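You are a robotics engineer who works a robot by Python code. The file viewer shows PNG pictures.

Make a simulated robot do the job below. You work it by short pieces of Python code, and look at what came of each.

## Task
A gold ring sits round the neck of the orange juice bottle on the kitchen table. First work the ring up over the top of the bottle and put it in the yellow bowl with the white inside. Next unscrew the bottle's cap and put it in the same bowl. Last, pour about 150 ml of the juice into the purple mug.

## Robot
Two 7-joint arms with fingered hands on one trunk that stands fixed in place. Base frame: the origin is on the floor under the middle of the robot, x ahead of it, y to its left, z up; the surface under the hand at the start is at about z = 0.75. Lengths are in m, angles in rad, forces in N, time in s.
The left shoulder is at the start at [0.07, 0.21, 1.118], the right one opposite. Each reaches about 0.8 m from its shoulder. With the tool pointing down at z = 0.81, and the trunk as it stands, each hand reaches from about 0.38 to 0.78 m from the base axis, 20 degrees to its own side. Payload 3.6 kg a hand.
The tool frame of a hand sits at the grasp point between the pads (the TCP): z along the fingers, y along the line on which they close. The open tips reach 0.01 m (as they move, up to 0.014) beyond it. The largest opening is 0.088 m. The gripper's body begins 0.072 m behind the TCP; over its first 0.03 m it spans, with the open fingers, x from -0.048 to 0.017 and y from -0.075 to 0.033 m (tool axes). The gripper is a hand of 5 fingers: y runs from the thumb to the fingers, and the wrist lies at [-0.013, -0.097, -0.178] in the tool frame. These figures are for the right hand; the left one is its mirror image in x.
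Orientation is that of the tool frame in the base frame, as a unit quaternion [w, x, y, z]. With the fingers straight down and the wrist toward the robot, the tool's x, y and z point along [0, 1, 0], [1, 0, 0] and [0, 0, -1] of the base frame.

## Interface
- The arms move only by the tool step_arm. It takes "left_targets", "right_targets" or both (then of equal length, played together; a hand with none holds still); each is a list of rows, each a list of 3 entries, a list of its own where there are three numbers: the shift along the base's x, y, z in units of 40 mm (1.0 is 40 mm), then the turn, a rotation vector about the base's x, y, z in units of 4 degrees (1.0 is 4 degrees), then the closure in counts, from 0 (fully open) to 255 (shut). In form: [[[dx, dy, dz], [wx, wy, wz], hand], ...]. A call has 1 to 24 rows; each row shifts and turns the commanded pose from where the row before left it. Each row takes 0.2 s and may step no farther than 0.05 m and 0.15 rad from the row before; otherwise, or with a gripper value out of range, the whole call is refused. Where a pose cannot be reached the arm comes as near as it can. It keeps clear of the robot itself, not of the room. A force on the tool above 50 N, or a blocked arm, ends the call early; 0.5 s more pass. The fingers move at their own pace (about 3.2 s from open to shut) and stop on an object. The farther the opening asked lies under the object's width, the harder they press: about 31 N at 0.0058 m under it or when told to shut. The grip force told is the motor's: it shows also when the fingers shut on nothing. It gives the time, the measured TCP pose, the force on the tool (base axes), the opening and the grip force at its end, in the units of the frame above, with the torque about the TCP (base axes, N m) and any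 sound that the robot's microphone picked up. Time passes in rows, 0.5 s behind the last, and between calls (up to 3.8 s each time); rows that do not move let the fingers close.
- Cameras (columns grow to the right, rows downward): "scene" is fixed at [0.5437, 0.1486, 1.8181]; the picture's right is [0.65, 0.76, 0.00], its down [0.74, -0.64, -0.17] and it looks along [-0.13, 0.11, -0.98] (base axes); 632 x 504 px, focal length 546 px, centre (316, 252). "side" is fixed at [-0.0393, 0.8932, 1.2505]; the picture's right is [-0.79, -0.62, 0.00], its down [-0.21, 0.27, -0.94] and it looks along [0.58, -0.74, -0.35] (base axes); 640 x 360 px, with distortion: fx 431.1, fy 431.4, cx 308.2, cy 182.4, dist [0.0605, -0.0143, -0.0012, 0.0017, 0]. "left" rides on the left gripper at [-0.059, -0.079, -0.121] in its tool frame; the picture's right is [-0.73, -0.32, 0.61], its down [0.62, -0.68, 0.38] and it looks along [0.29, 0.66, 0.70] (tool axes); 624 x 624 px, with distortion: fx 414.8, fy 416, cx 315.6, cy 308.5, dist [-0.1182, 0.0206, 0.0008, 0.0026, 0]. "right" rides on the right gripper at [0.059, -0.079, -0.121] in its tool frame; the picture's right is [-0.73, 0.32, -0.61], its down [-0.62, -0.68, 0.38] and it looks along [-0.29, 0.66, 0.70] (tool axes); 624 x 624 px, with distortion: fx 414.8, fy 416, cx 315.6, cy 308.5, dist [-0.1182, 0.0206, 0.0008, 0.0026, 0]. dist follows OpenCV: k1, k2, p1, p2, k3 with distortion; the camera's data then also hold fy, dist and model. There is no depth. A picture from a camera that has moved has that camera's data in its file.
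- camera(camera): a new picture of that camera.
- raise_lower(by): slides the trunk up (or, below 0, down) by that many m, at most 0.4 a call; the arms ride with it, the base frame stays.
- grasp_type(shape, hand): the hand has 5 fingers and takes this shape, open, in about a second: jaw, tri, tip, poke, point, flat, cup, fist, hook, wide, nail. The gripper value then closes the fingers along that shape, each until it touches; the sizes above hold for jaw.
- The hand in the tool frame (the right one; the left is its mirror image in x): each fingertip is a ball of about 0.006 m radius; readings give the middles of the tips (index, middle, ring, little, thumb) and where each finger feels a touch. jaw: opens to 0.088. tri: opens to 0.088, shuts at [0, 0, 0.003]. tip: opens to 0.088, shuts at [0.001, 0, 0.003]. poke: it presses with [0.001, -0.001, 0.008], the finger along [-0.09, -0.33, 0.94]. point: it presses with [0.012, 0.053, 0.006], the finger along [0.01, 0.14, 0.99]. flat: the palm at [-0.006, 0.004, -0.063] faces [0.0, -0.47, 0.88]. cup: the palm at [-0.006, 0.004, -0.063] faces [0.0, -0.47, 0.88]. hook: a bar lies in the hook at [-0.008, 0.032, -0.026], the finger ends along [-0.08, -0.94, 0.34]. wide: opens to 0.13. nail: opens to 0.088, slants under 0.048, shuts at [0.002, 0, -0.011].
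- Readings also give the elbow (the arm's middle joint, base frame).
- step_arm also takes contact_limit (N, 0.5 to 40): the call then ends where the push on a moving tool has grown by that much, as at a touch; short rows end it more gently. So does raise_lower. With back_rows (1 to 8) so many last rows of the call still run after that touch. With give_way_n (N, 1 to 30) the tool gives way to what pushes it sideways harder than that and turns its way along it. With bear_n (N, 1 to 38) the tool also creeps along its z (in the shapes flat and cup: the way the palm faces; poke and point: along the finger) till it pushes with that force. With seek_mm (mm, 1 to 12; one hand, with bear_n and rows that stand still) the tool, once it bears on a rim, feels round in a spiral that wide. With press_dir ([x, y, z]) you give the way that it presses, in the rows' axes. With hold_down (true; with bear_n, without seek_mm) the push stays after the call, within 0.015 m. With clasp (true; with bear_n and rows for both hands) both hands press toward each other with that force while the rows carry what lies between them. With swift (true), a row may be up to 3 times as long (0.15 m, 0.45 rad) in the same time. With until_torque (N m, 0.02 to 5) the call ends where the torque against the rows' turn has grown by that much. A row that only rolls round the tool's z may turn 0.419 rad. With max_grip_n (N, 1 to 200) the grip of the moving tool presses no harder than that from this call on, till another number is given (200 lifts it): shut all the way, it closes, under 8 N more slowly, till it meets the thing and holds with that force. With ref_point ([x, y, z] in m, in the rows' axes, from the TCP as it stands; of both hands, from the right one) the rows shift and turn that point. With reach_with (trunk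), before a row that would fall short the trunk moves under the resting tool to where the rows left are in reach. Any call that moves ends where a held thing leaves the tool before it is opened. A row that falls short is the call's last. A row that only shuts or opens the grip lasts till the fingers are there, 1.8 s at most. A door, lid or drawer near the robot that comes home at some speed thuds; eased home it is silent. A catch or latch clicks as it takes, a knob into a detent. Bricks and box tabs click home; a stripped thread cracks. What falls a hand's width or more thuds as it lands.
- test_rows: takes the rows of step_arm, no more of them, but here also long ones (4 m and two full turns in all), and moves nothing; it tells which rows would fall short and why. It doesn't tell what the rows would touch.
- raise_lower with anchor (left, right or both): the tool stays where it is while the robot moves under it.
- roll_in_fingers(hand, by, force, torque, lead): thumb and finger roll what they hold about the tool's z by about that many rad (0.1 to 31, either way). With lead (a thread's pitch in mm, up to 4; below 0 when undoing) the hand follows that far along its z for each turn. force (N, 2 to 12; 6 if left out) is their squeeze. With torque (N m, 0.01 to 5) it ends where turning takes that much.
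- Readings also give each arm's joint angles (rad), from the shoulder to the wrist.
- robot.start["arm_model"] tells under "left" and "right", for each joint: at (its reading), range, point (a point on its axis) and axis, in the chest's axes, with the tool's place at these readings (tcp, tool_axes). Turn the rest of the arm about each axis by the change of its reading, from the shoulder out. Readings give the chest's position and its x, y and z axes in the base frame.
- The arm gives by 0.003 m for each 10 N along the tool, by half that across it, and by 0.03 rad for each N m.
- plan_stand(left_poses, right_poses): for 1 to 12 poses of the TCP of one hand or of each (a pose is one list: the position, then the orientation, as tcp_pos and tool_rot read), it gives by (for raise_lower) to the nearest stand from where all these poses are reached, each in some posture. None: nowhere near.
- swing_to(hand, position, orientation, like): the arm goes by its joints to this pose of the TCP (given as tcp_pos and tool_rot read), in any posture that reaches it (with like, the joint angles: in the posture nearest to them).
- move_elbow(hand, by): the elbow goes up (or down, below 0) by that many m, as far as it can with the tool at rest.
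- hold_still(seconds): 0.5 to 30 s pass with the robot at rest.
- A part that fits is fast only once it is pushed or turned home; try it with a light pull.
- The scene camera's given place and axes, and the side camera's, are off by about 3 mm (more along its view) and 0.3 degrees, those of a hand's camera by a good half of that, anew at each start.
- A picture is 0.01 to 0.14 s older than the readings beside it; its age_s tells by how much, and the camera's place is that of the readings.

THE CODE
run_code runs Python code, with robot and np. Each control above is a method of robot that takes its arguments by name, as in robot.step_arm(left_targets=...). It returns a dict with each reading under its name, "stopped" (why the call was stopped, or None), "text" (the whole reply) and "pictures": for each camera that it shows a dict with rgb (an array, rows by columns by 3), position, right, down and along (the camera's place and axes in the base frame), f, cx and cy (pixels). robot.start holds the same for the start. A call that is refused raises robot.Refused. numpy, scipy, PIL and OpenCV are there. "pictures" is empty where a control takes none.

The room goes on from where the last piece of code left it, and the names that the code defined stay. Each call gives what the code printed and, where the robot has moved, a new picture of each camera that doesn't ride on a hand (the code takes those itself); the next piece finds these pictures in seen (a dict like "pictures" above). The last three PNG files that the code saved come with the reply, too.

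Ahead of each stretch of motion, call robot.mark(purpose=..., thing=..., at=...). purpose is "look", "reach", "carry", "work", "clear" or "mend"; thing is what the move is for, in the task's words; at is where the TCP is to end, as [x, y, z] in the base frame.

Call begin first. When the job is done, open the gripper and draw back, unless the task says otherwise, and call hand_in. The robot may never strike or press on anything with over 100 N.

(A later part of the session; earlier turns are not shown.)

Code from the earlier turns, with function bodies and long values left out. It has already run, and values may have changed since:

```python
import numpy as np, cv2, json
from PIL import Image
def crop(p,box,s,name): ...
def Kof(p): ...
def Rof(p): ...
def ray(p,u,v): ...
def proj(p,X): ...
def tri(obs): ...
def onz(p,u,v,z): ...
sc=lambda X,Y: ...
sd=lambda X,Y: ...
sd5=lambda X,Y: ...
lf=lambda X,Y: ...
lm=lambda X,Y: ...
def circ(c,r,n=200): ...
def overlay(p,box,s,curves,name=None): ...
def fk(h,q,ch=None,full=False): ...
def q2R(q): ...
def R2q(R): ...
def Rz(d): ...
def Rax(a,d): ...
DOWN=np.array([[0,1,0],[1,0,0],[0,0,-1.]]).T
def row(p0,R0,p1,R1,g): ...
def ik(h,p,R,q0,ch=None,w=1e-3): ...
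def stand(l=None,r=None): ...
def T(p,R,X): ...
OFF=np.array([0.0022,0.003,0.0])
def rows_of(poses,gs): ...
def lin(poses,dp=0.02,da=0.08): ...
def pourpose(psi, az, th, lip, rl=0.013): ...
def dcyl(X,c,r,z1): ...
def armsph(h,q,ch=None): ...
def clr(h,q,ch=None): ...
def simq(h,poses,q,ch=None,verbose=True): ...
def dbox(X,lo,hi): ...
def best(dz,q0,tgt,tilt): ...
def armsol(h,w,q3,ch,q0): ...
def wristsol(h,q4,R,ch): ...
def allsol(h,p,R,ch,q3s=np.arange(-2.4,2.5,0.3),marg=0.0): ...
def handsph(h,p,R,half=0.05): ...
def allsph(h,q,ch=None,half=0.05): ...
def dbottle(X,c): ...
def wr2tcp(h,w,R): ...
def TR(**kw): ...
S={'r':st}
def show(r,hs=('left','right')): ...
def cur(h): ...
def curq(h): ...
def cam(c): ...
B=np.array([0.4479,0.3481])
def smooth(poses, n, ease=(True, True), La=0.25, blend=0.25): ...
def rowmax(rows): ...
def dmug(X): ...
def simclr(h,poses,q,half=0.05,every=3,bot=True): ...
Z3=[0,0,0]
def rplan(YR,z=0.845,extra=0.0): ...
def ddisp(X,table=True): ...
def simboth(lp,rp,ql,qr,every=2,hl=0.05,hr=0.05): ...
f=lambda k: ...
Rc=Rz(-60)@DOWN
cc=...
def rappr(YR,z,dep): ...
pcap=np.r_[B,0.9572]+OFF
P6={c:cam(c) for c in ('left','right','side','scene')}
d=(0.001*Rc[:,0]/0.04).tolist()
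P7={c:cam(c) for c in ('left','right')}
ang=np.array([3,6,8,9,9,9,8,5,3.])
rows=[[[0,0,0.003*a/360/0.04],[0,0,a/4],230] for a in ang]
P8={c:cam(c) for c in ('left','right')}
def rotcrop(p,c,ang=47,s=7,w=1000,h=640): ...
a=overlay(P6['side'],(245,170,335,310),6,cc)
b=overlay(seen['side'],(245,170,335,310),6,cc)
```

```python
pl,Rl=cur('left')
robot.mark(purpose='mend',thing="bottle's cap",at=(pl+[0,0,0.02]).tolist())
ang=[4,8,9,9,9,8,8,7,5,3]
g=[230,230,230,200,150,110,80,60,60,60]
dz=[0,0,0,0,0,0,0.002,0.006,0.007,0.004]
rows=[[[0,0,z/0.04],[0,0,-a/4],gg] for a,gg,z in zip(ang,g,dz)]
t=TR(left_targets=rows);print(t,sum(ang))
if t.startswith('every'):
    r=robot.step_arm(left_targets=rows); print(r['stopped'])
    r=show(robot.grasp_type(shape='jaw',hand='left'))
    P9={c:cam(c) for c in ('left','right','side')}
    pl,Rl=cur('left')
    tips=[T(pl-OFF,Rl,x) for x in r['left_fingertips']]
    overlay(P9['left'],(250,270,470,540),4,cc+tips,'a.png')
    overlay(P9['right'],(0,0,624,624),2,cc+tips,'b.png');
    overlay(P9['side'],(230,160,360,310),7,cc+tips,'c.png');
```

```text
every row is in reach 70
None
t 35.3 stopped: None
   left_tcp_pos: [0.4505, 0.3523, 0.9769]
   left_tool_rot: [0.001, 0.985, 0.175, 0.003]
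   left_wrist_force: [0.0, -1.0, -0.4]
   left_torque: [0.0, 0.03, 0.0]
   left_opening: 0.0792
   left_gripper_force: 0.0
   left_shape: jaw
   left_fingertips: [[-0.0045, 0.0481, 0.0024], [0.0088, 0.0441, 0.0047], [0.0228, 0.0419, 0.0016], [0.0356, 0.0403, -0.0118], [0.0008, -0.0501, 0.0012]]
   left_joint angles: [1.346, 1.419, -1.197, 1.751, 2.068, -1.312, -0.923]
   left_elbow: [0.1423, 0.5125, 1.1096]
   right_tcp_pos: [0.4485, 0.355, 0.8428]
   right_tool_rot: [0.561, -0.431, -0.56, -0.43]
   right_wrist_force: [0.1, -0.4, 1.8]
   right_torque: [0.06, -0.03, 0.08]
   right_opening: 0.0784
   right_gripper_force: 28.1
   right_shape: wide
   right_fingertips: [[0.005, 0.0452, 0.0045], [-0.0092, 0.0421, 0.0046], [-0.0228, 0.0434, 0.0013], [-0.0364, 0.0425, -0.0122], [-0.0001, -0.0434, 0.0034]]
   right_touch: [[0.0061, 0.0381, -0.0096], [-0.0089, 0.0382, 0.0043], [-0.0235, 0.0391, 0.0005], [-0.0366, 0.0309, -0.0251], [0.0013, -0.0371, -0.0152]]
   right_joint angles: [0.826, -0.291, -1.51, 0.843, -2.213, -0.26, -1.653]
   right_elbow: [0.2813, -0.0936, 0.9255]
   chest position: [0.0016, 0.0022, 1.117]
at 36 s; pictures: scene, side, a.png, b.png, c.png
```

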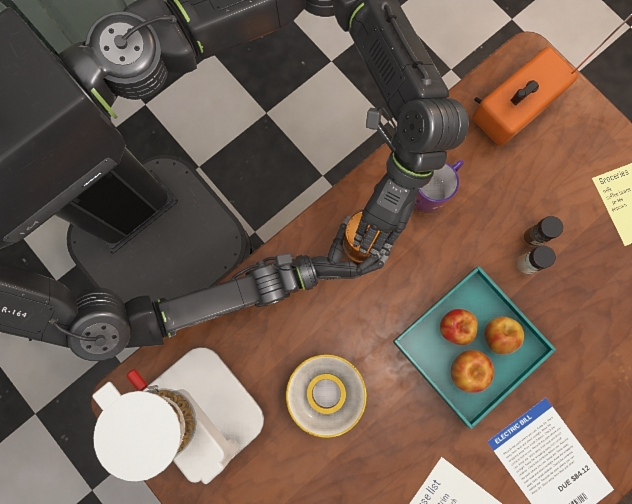

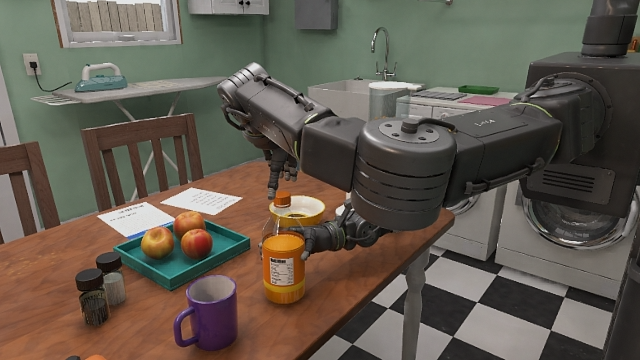

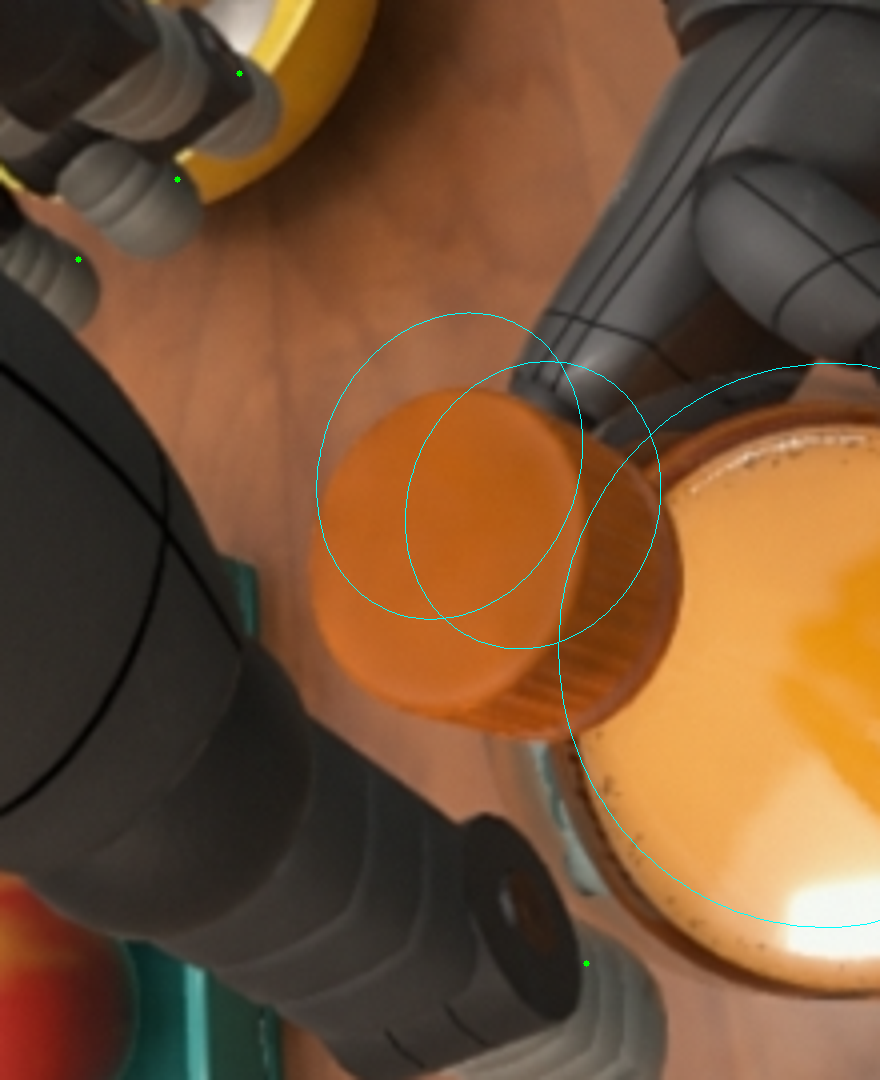

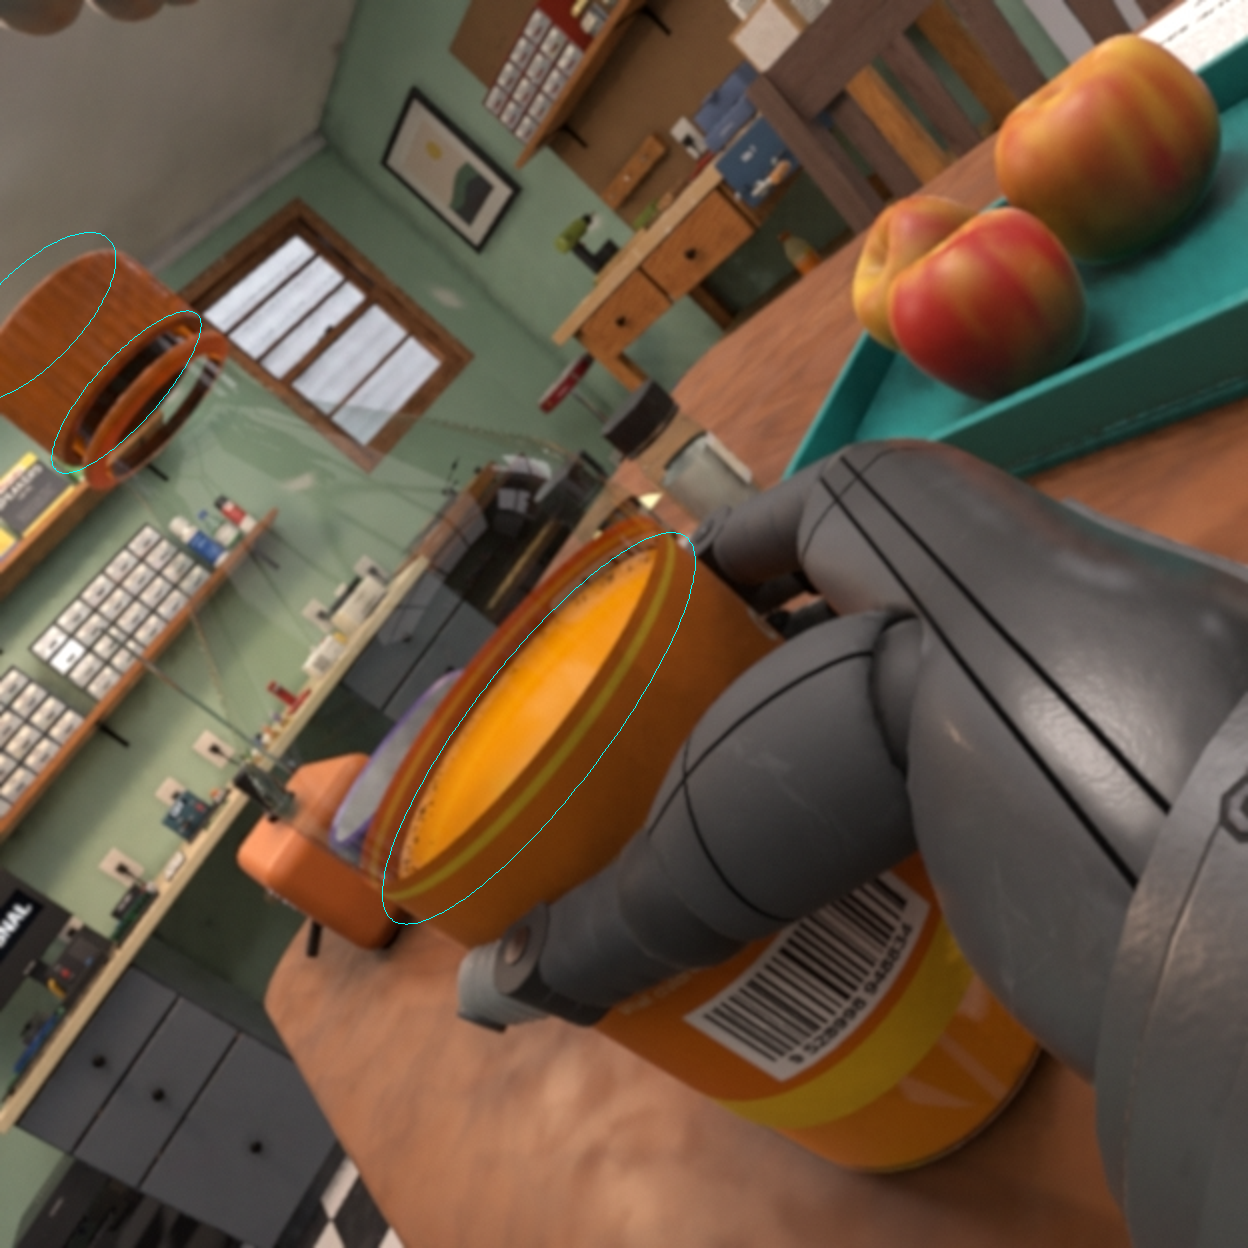

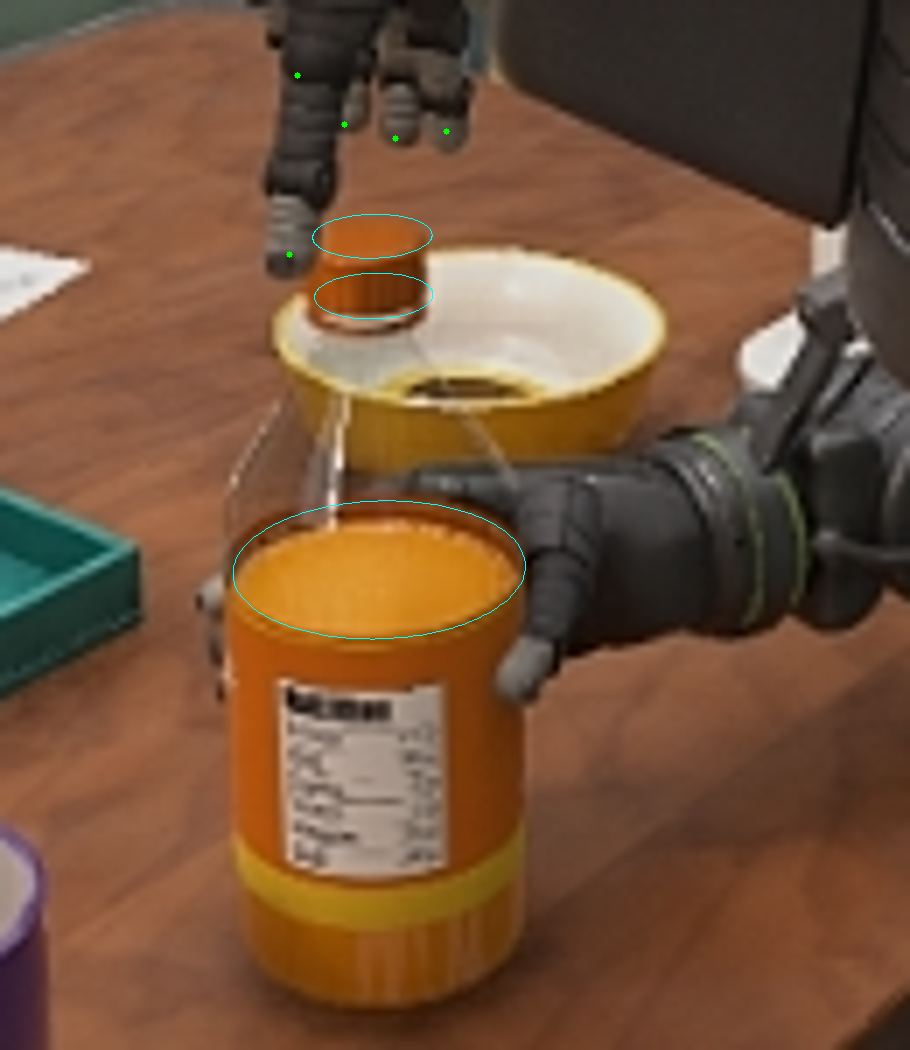

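```python
u0=proj(P9['left'],[*B,0.9613])[0]
c1=onz(P9['left'],*(u0+np.array([-2+15,88-22])/4),0.9613); print(c1)
print(tri([(P9['left'],*(u0+np.array([-2+15,88-22])/4)),(P9['side'],230+366/7-0.5,160+243/7-0.5)]))
pr,Rrr=cur('right')
for dzz in (0,0.01,0.02):
    for dy in (0,3):
        print(dzz,dy,[(d,TR(right_targets=[row(pr,Rrr,pr+d*Rrr[:,2]+[0,0,dzz],Rz(dy)@Rrr,80)])[:5]) for d in (0.004,0.006,0.008,0.010,0.013)])
```

```text
[0.4472 0.3551 0.9613]
(array([0.4456, 0.3548, 0.9621]), [0.0012, 0.0012])
0 0 [(0.004, 'every'), (0.006, 'every'), (0.008, 'every'), (0.01, 'right'), (0.013, 'right')]
0 3 [(0.004, 'every'), (0.006, 'every'), (0.008, 'right'), (0.01, 'right'), (0.013, 'right')]
0.01 0 [(0.004, 'every'), (0.006, 'every'), (0.008, 'every'), (0.01, 'every'), (0.013, 'every')]
0.01 3 [(0.004, 'every'), (0.006, 'every'), (0.008, 'every'), (0.01, 'every'), (0.013, 'right')]
0.02 0 [(0.004, 'every'), (0.006, 'every'), (0.008, 'every'), (0.01, 'every'), (0.013, 'every')]
0.02 3 [(0.004, 'every'), (0.006, 'every'), (0.008, 'every'), (0.01, 'every'), (0.013, 'every')]
at 40 s; pictures: scene, side
```

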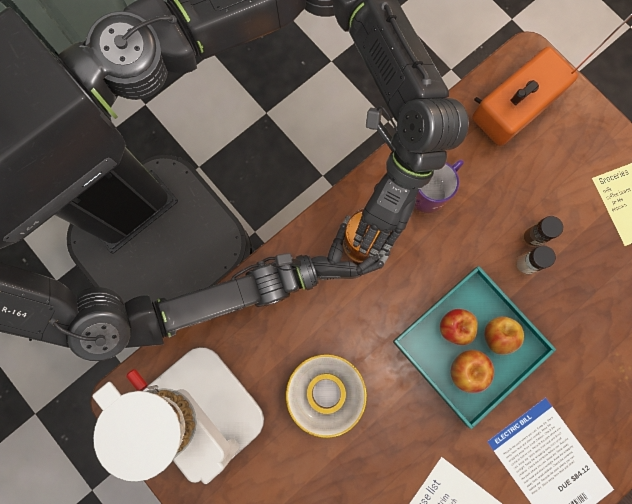

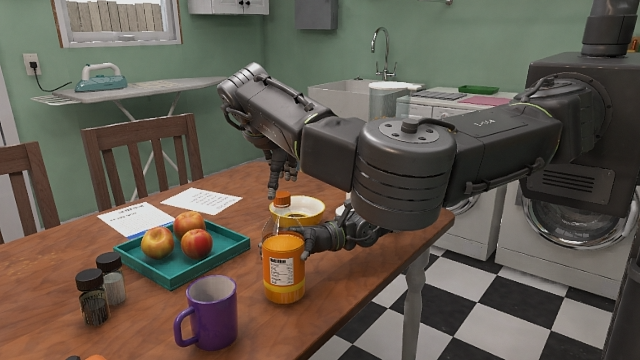

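```python
d=(0.008*Rrr[:,2]+[0,0,0.009]-0.001*Rrr[:,1])/0.04
robot.mark(purpose='mend',thing='orange juice bottle',at=(pr+d*0.04).tolist())
rows=[[Z3,Z3,72],[(d*0.5).tolist(),Z3,72],[(d*0.5).tolist(),Z3,72],[Z3,Z3,72],[Z3,Z3,135],[Z3,Z3,135]]
t=TR(right_targets=rows);print(t)
if t.startswith('every'):
    r=show(robot.step_arm(right_targets=rows,max_grip_n=200))
    P9={c:cam(c) for c in ('left','right','side')}
    pl,Rl=cur('left')
    tips=[T(pl-OFF,Rl,x) for x in r['left_fingertips']]
    B2=np.array([0.4465,0.355]); cc=[circ([*B2,0.9613],0.0155),circ([*B2,0.9445],0.0155),circ([*B2,0.868],0.0395)]
    overlay(P9['left'],(250,270,470,570),4,cc+tips,'a.png')
    overlay(P9['side'],(230,160,360,310),7,cc+tips,'c.png');
```

```text
every row is in reach
t 44.5 stopped: None
   left_tcp_pos: [0.4505, 0.3522, 0.9769]
   left_tool_rot: [0.001, 0.985, 0.175, 0.003]
   left_wrist_force: [0.2, 0.5, -0.9]
   left_mean force: [0.19, 0.29, -0.21]
   left_torque: [-0.01, -0.02, 0.03]
   left_opening: 0.0821
   left_gripper_force: 0.0
   left_shape: jaw
   left_fingertips: [[-0.0045, 0.0481, 0.0024], [0.0093, 0.0501, 0.0038], [0.0225, 0.05, 0.0009], [0.0359, 0.0474, -0.0158], [0.0008, -0.0501, 0.0012]]
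   left_joint angles: [1.347, 1.419, -1.196, 1.751, 2.068, -1.316, -0.922]
   left_elbow: [0.1423, 0.5125, 1.1096]
   right_tcp_pos: [0.4459, 0.3634, 0.8528]
   right_tool_rot: [-0.559, 0.43, 0.563, 0.431]
   right_wrist_force: [-0.1, -1.4, 1.1]
   right_mean force: [0.94, -0.44, 0.2]
   right_torque: [0.05, -0.19, -0.05]
   right_opening: 0.0743
   right_gripper_force: 30.7
   right_shape: wide
   right_fingertips: [[0.0047, 0.0447, 0.0034], [-0.0104, 0.041, 0.0039], [-0.0236, 0.0424, 0.0015], [-0.0355, 0.0457, -0.0141], [0.0014, -0.0418, 0.0034]]
   right_touch: [[0.0066, 0.0403, -0.0118], [-0.0101, 0.0379, 0.0023], [-0.0229, 0.0376, 0.0009], [-0.0369, 0.0316, -0.0307], [0.0024, -0.0362, -0.0208]]
   right_joint angles: [0.871, -0.302, -1.571, 0.86, -1.979, -0.271, -1.82]
   right_elbow: [0.2856, -0.091, 0.9348]
   right joints allow a turn about the tool's z of: [0.0, 0.0]
   chest position: [0.0039, 0.0029, 1.1163]
at 45 s; pictures: scene, side, a.png, c.png
```

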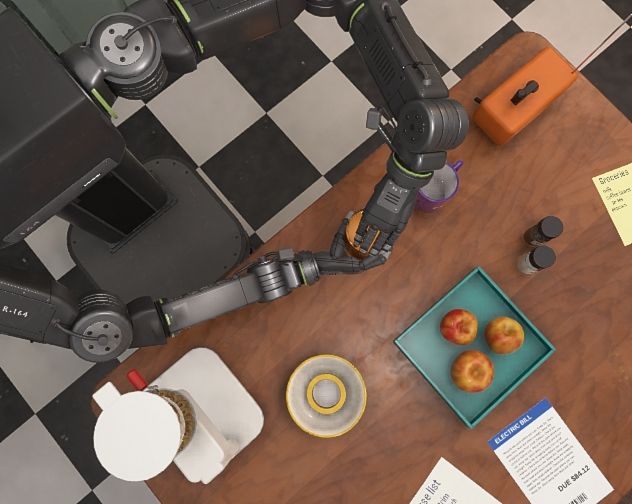

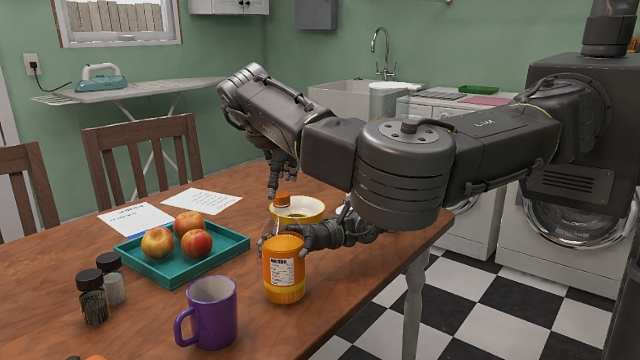

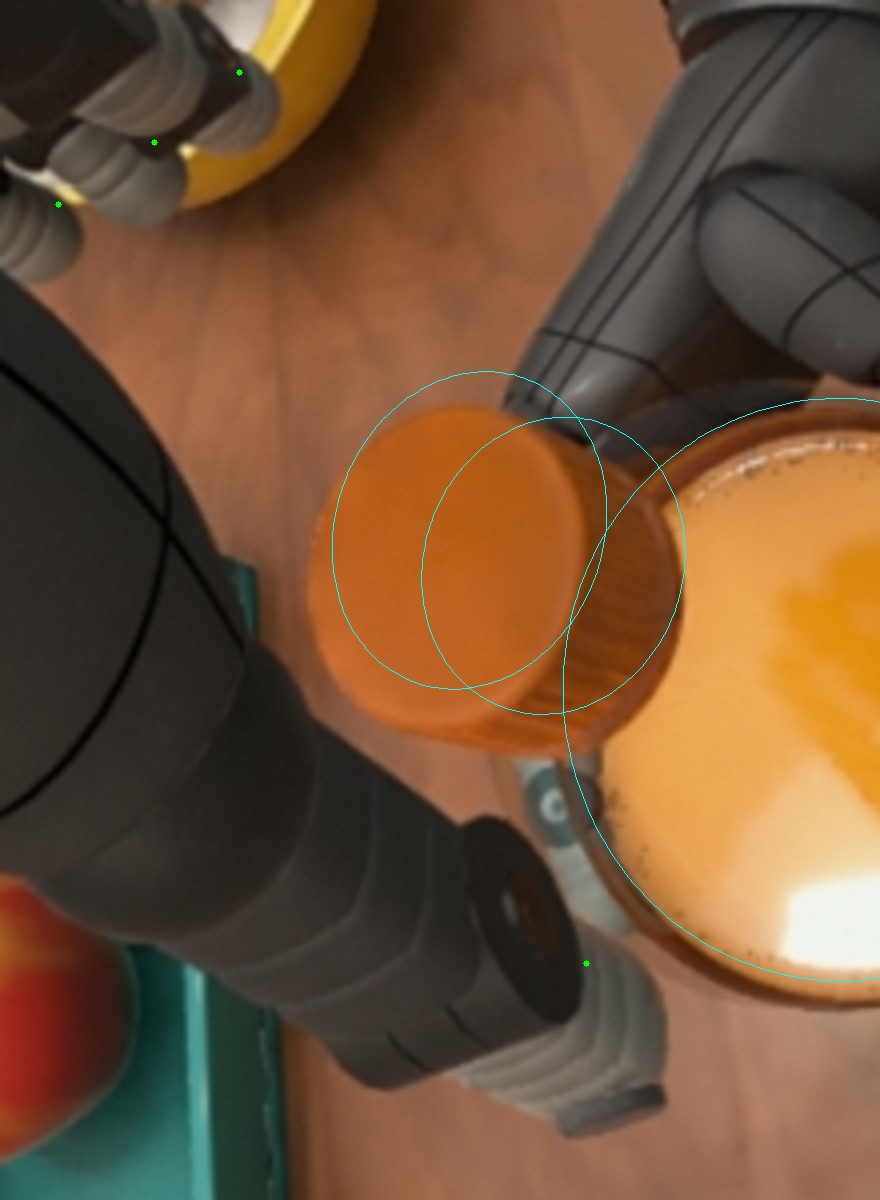

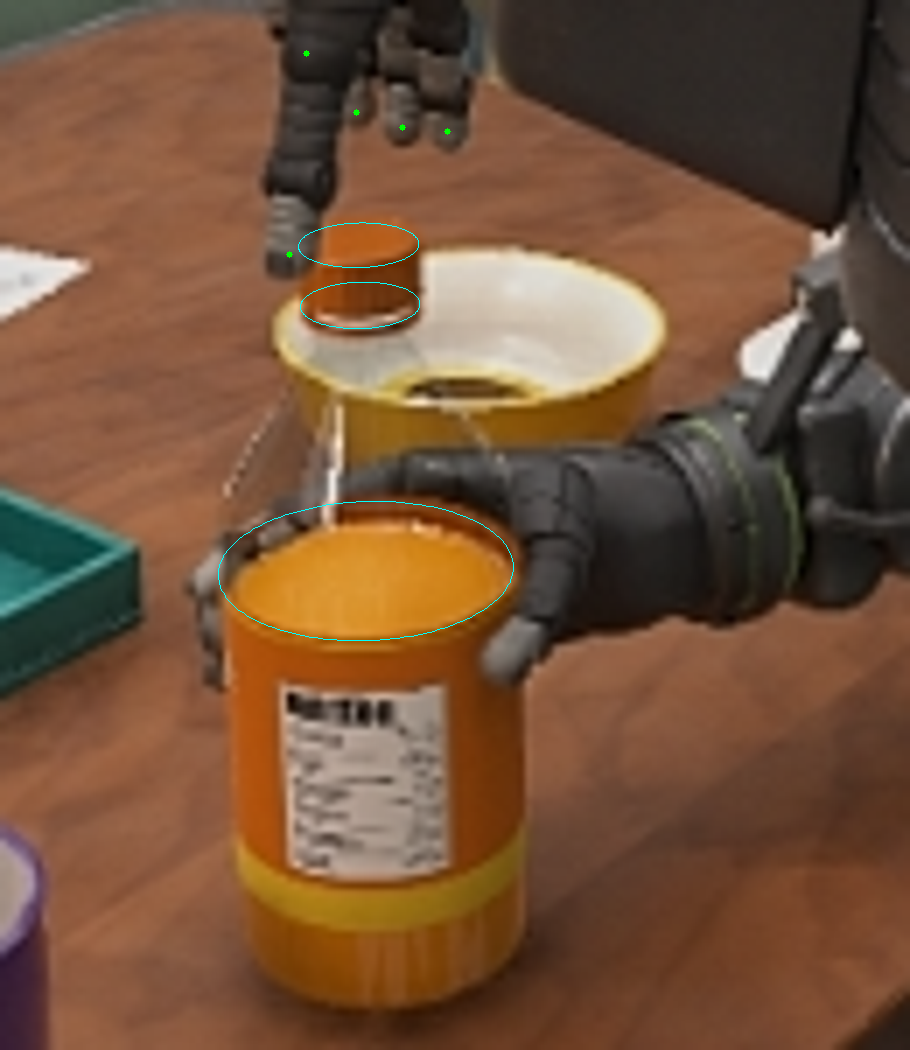

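```python
B2=np.array([0.4469,0.3557])
pl,Rl=cur('left'); Rc=Rz(-70)@DOWN
pcap=np.r_[B2,0.9560]+OFF-0.007*Rc[:,0]
lp=smooth([(pl,Rl),(pcap,Rc)],7)
robot.mark(purpose='reach',thing="bottle's cap",at=pcap.tolist())
rows=rows_of(lp,[16,32,48,64,80,96,112])+[[Z3,Z3,255],[Z3,Z3,255]]
r=show(robot.step_arm(left_targets=rows,max_grip_n=200))
P10={c:cam(c) for c in ('left','right','side')}
overlay(P10['left'],(230,270,450,490),4,[],'a.png')
overlay(P10['right'],(0,40,220,280),4,[],'b.png');
```

```text
t 49.2 stopped: None
   left_tcp_pos: [0.4432, 0.3559, 0.9556]
   left_tool_rot: [-0.001, 0.985, 0.173, 0.0]
   left_wrist_force: [-2.4, -0.1, -0.2]
   left_mean force: [-1.37, -0.45, -0.01]
   left_torque: [-0.02, 0.01, -0.06]
   left_opening: 0.0208
   left_gripper_force: 24.6
   left_shape: jaw
   left_fingertips: [[-0.0052, 0.0171, 0.003], [0.0088, 0.0204, 0.0025], [0.0229, 0.0122, -0.0003], [0.036, 0.0154, -0.01], [-0.0006, -0.0152, 0.0012]]
   left_touch: [[-0.0034, 0.0136, 0.0047], [0.0095, 0.0161, 0.0026], [0.0198, 0.0102, -0.0009], -, [0.0001, -0.012, 0.0019]]
   left_joint angles: [1.302, 1.449, -1.215, 1.772, 2.07, -1.272, -0.956]
   left_elbow: [0.1348, 0.5116, 1.1083]
   right_tcp_pos: [0.446, 0.3637, 0.8529]
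   right_tool_rot: [-0.56, 0.431, 0.561, 0.43]
   right_wrist_force: [2.9, 0.7, 0.6]
   right_mean force: [2.33, 0.85, 0.85]
   right_torque: [0.05, -0.01, 0.06]
   right_opening: 0.0743
   right_gripper_force: 30.7
   right_shape: wide
   right_fingertips: [[0.0047, 0.0447, 0.0034], [-0.0088, 0.0414, 0.0041], [-0.0236, 0.0424, 0.0015], [-0.0361, 0.0461, -0.015], [-0.0002, -0.0429, 0.0028]]
   right_touch: [[0.0063, 0.039, -0.0118], [-0.0094, 0.0378, 0.0021], [-0.0233, 0.0378, 0.0003], [-0.0373, 0.0319, -0.0312], [0.0009, -0.0359, -0.0204]]
   right_joint angles: [0.874, -0.302, -1.576, 0.859, -1.977, -0.272, -1.81]
   right_elbow: [0.2865, -0.0905, 0.9327]
   left joints allow a turn about the tool's z of: [0.175, -1.571]
   chest position: [0.0041, 0.0032, 1.1163]
at 49 s; pictures: scene, side, a.png, b.png
```

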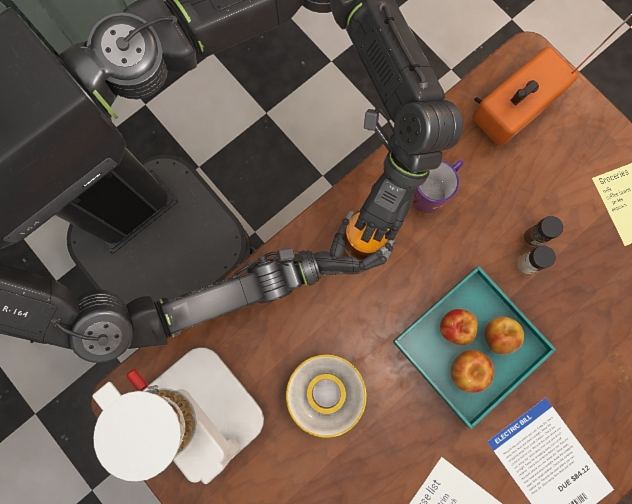

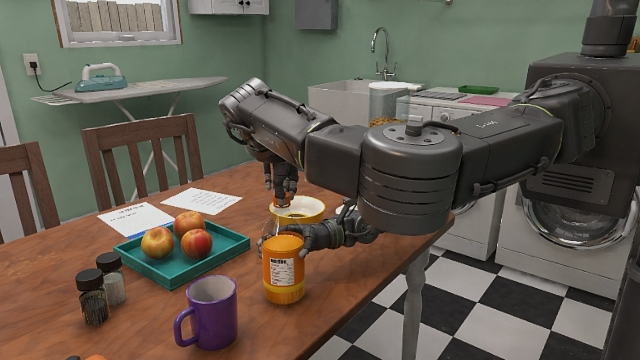

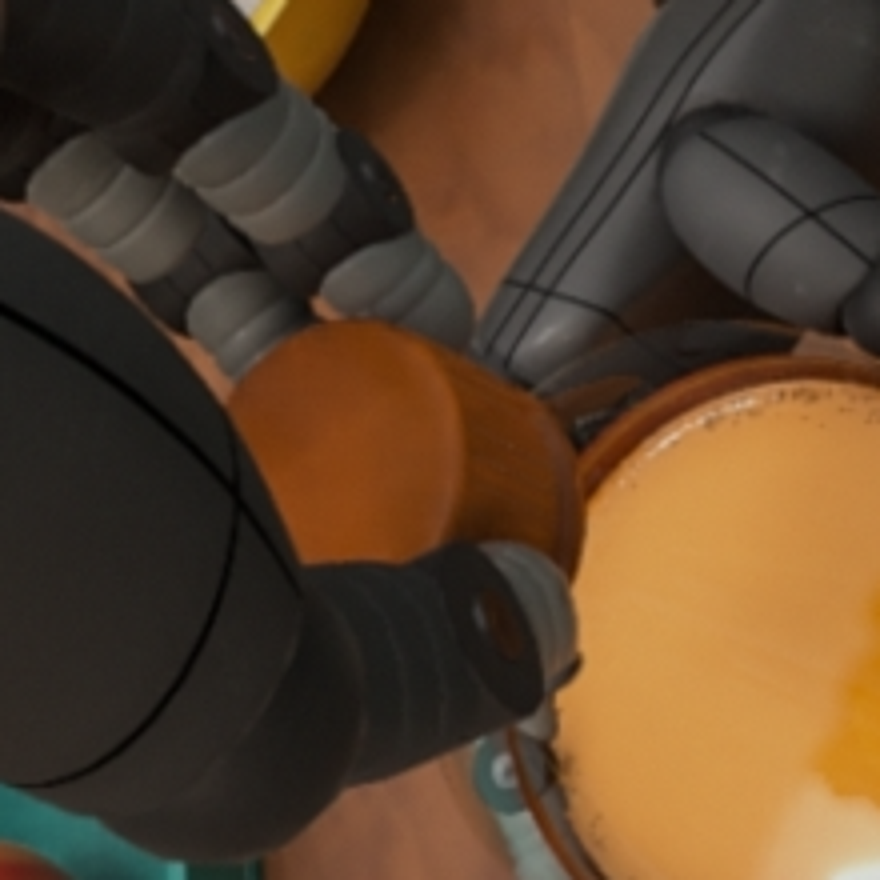

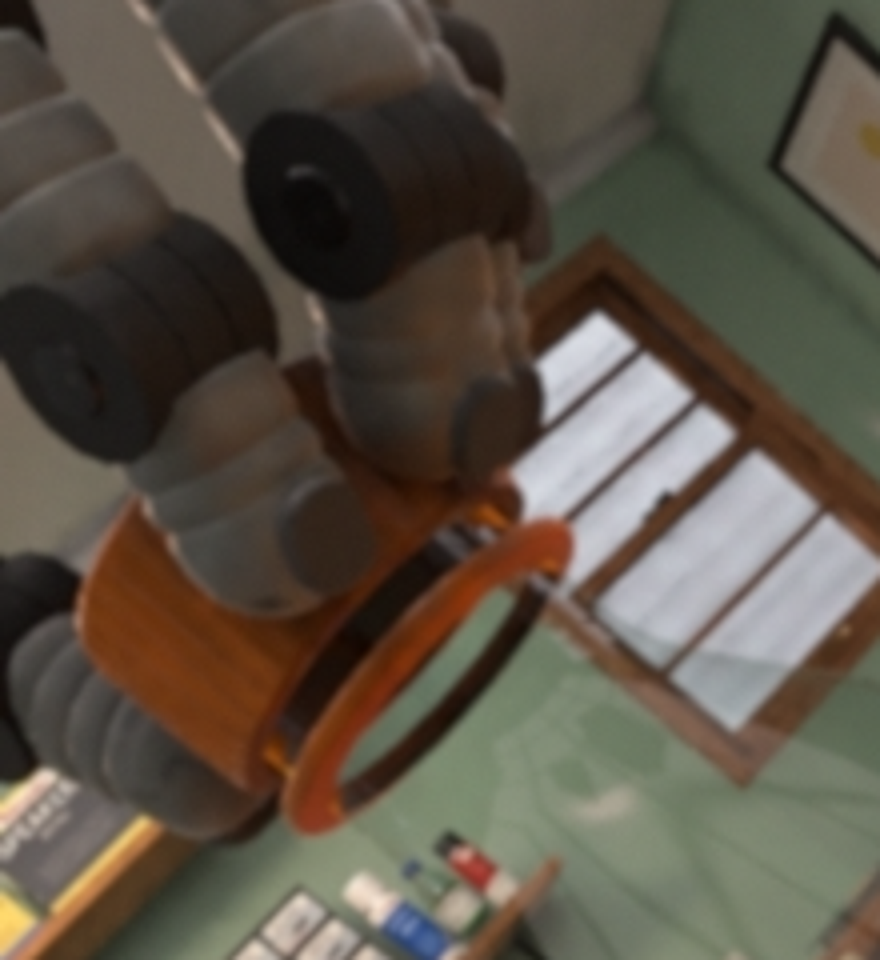

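```python
def brief(r,keys=('left_tcp_pos','left_tool_rot','left_wrist_force','left_torque','left_opening','left_gripper_force','left_fingertips','left_touch','left_joint angles','right_tcp_pos','right_wrist_force','right_torque','right_opening','right_touch')):
    S['r']=r; print('t',r['time'],'stopped',r['stopped'])
    for k in keys:
        if k in r: print('  ',k,r[k])
    for l in r['text'].split('\n'):
        if not l.startswith(('left_','right_','time','chest','trunk')): print('  ',l)
    return r
pl,Rl=cur('left')
ref=0.008*Rl[:,0]+0.001*Rl[:,1]
robot.mark(purpose='work',thing="bottle's cap",at=(pl+ref-Rz(88)@ref).tolist())
ang=np.array([2,5,7,8,8,8,7,5])
rows=[[[0,0,0],[0,0,a/4],255] for a in ang]
r=brief(robot.step_arm(left_targets=rows,ref_point=ref.tolist(),until_torque=1.8))
P11={c:cam(c) for c in ('left','right','side')}
overlay(P11['left'],(230,270,450,490),4,[],'a.png')
overlay(P11['right'],(0,40,220,280),4,[],'b.png');
Image.fromarray(np.hstack([overlay(P10['side'],(245,170,335,310),6,cc),overlay(P11['side'],(245,170,335,310),6,cc)])).save('c.png')
```

```text
t 52.1 stopped stopped in row 8 (left hand): the held thing left the tool; the commanded pose is now the measured one
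   left_tcp_pos [0.4501, 0.3489, 0.9557]
   left_tool_rot [0.002, 0.822, 0.569, 0.0]
   left_wrist_force [2.2, -2.8, -1.1]
   left_torque [-0.03, 0.0, -0.07]
   left_opening 0.0056
   left_gripper_force 31.0
   left_fingertips [[-0.0047, 0.0093, 0.003], [0.0095, 0.0067, 0.0001], [0.0224, 0.0066, -0.002], [0.0357, 0.0067, -0.0099], [-0.0063, 0.0057, -0.004]]
   left_touch [None, [0.0099, 0.0029, 0.0016], None, None, None]
   left_joint angles [1.258, 1.583, -1.196, 2.117, 1.477, -0.984, 0.216]
   right_tcp_pos [0.4429, 0.3654, 0.8536]
   right_wrist_force [-3.6, 0.4, 3.5]
   right_torque [-0.28, -0.08, 0.02]
   right_opening 0.0753
   right_touch [[0.0072, 0.0408, -0.0101], [-0.0092, 0.0373, 0.0043], [-0.0227, 0.0379, 0.0002], [-0.0369, 0.0326, -0.0321], [0.001, -0.0362, -0.0211]]
   left joints allow a turn about the tool's z of: [1.047, -0.698]
   stopped in row 8 (left hand): the held thing left the tool; the commanded pose is now the measured one
at 52 s; pictures: scene, side, a.png, b.png, c.png
```

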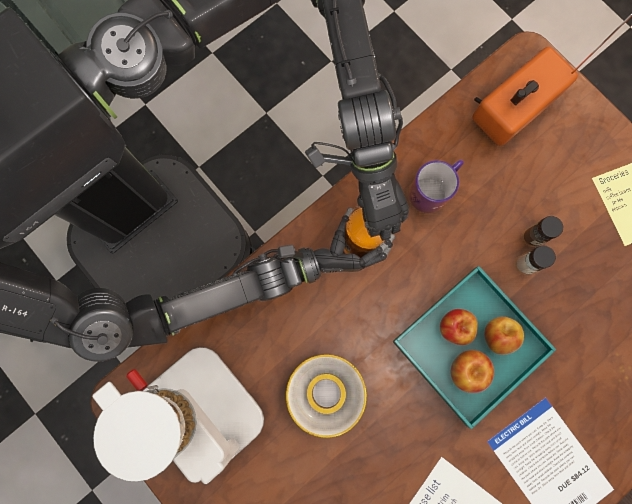

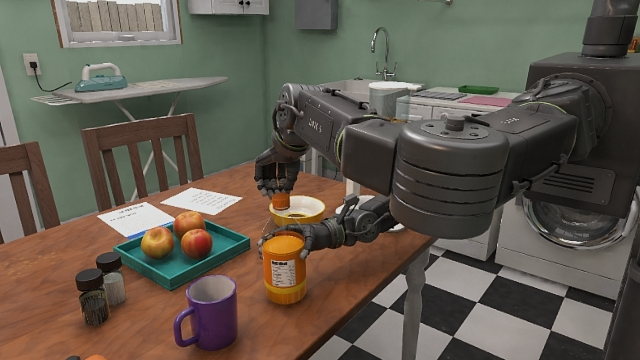

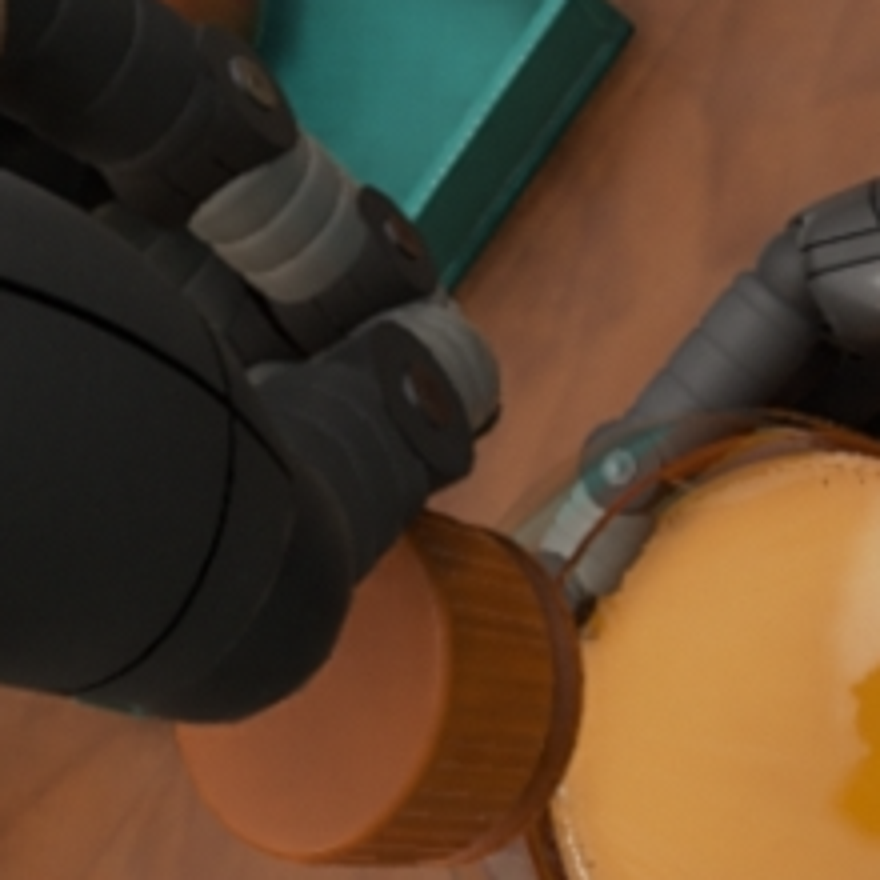

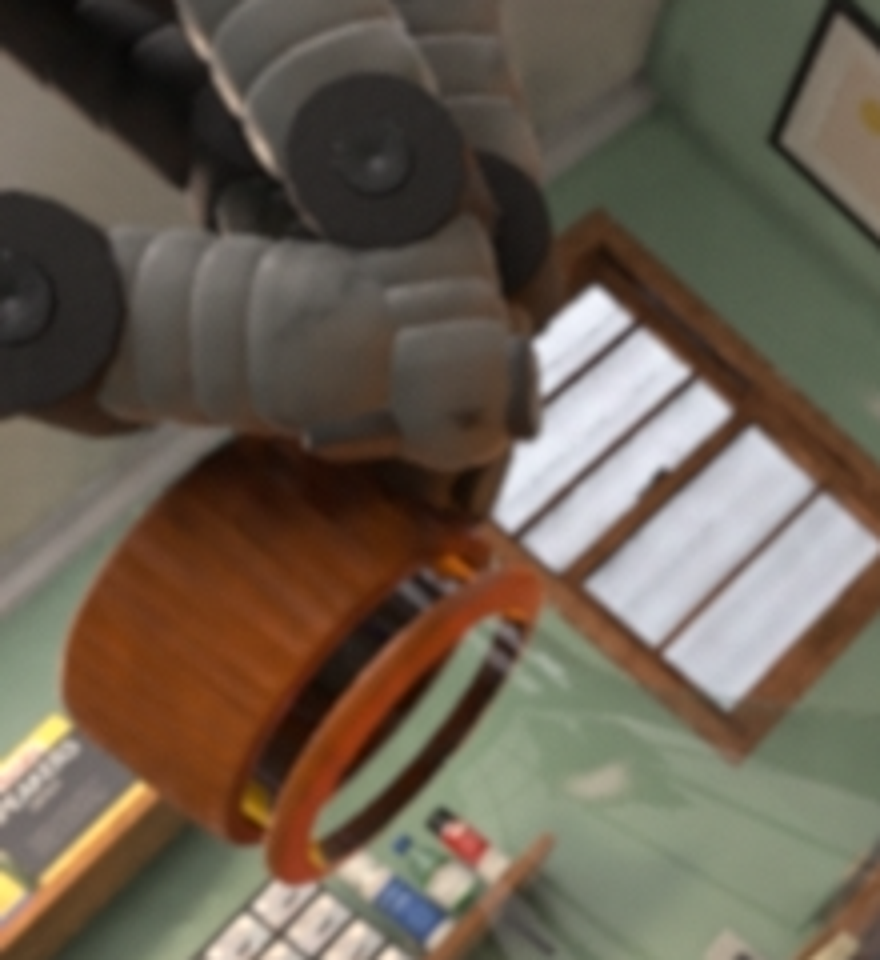

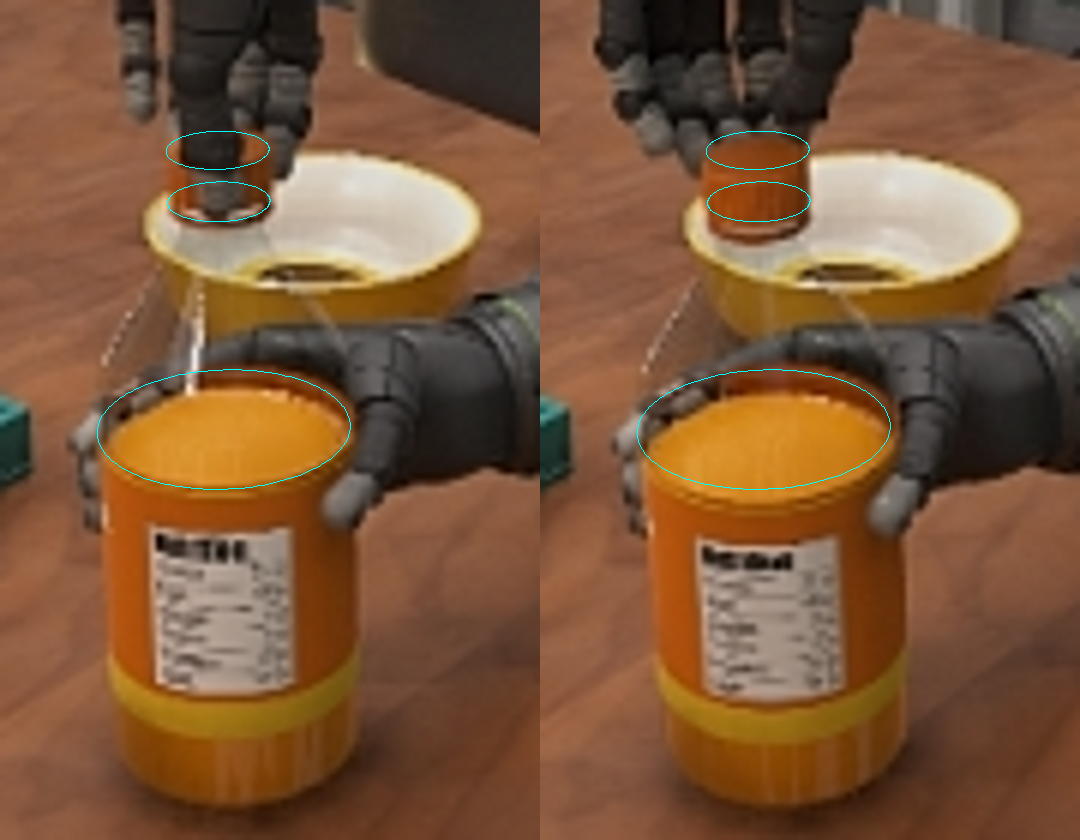

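```python
pl,Rl=cur('left')
Rc=Rz(-65)@DOWN
pe=np.r_[B2,0.977]+OFF+[-0.003,0.001,0]
robot.mark(purpose='mend',thing="bottle's cap",at=pe.tolist())
y=Rl[:,1]
lp=[(pl,Rl),(pl+0.003*y,Rl),(pl+0.008*y+[0,0,0.002],Rl),(pl+0.011*y+[0,0,0.009],Rl),(pl+0.011*y+[0,0,0.018],Rl)]+smooth([(pl+0.009*y+[0,0,0.022],Rl),(pe,Rc)],8)
g=[255]*5+[230,210,190,170,150,130,110,100]
rows=rows_of(lp,g); t=TR(left_targets=rows); print(t,rowmax(rows))
if t.startswith('every'):
    r=brief(robot.step_arm(left_targets=rows))
    P12={c:cam(c) for c in ('left','right','side')}
    pl,Rl=cur('left')
    tips=[T(pl-OFF,Rl,x) for x in r['left_fingertips']]
    overlay(P12['left'],(250,270,470,570),4,cc+tips,'a.png')
    overlay(P12['right'],(0,0,624,624),2,cc,'b.png');
    Image.fromarray(np.hstack([overlay(P9['side'],(245,170,335,310),6,cc),overlay(P12['side'],(245,170,335,310),6,cc+tips)])).save('c.png')
```

```text
every row is in reach (np.float64(0.009), 0.118)
t 55.2 stopped None
   left_tcp_pos [0.4454, 0.3613, 0.978]
   left_tool_rot [0.001, 0.976, 0.219, 0.002]
   left_wrist_force [-1.0, 0.6, -0.2]
   left_torque [0.0, -0.01, 0.0]
   left_opening 0.0521
   left_gripper_force 0.0
   left_fingertips [[-0.0055, 0.0333, 0.0031], [0.0101, 0.0333, 0.0031], [0.0227, 0.0335, 0.0001], [0.0352, 0.0356, -0.0099], [0.0004, -0.0326, 0.0014]]
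   left_joint angles [1.26, 1.466, -1.105, 1.789, 2.047, -1.281, -0.848]
   right_tcp_pos [0.4432, 0.3646, 0.8528]
   right_wrist_force [0.0, -2.2, 0.5]
   right_torque [-0.08, 0.0, 0.02]
   right_opening 0.0753
   right_touch [[0.0058, 0.0408, -0.0108], [-0.0091, 0.0362, 0.0042], [-0.0234, 0.0382, 0.002], [-0.0376, 0.0325, -0.0316], [0.0009, -0.0359, -0.0208]]
   left joints allow a turn about the tool's z of: [0.175, -1.396]
at 55 s; pictures: scene, side, a.png, b.png, c.png
```

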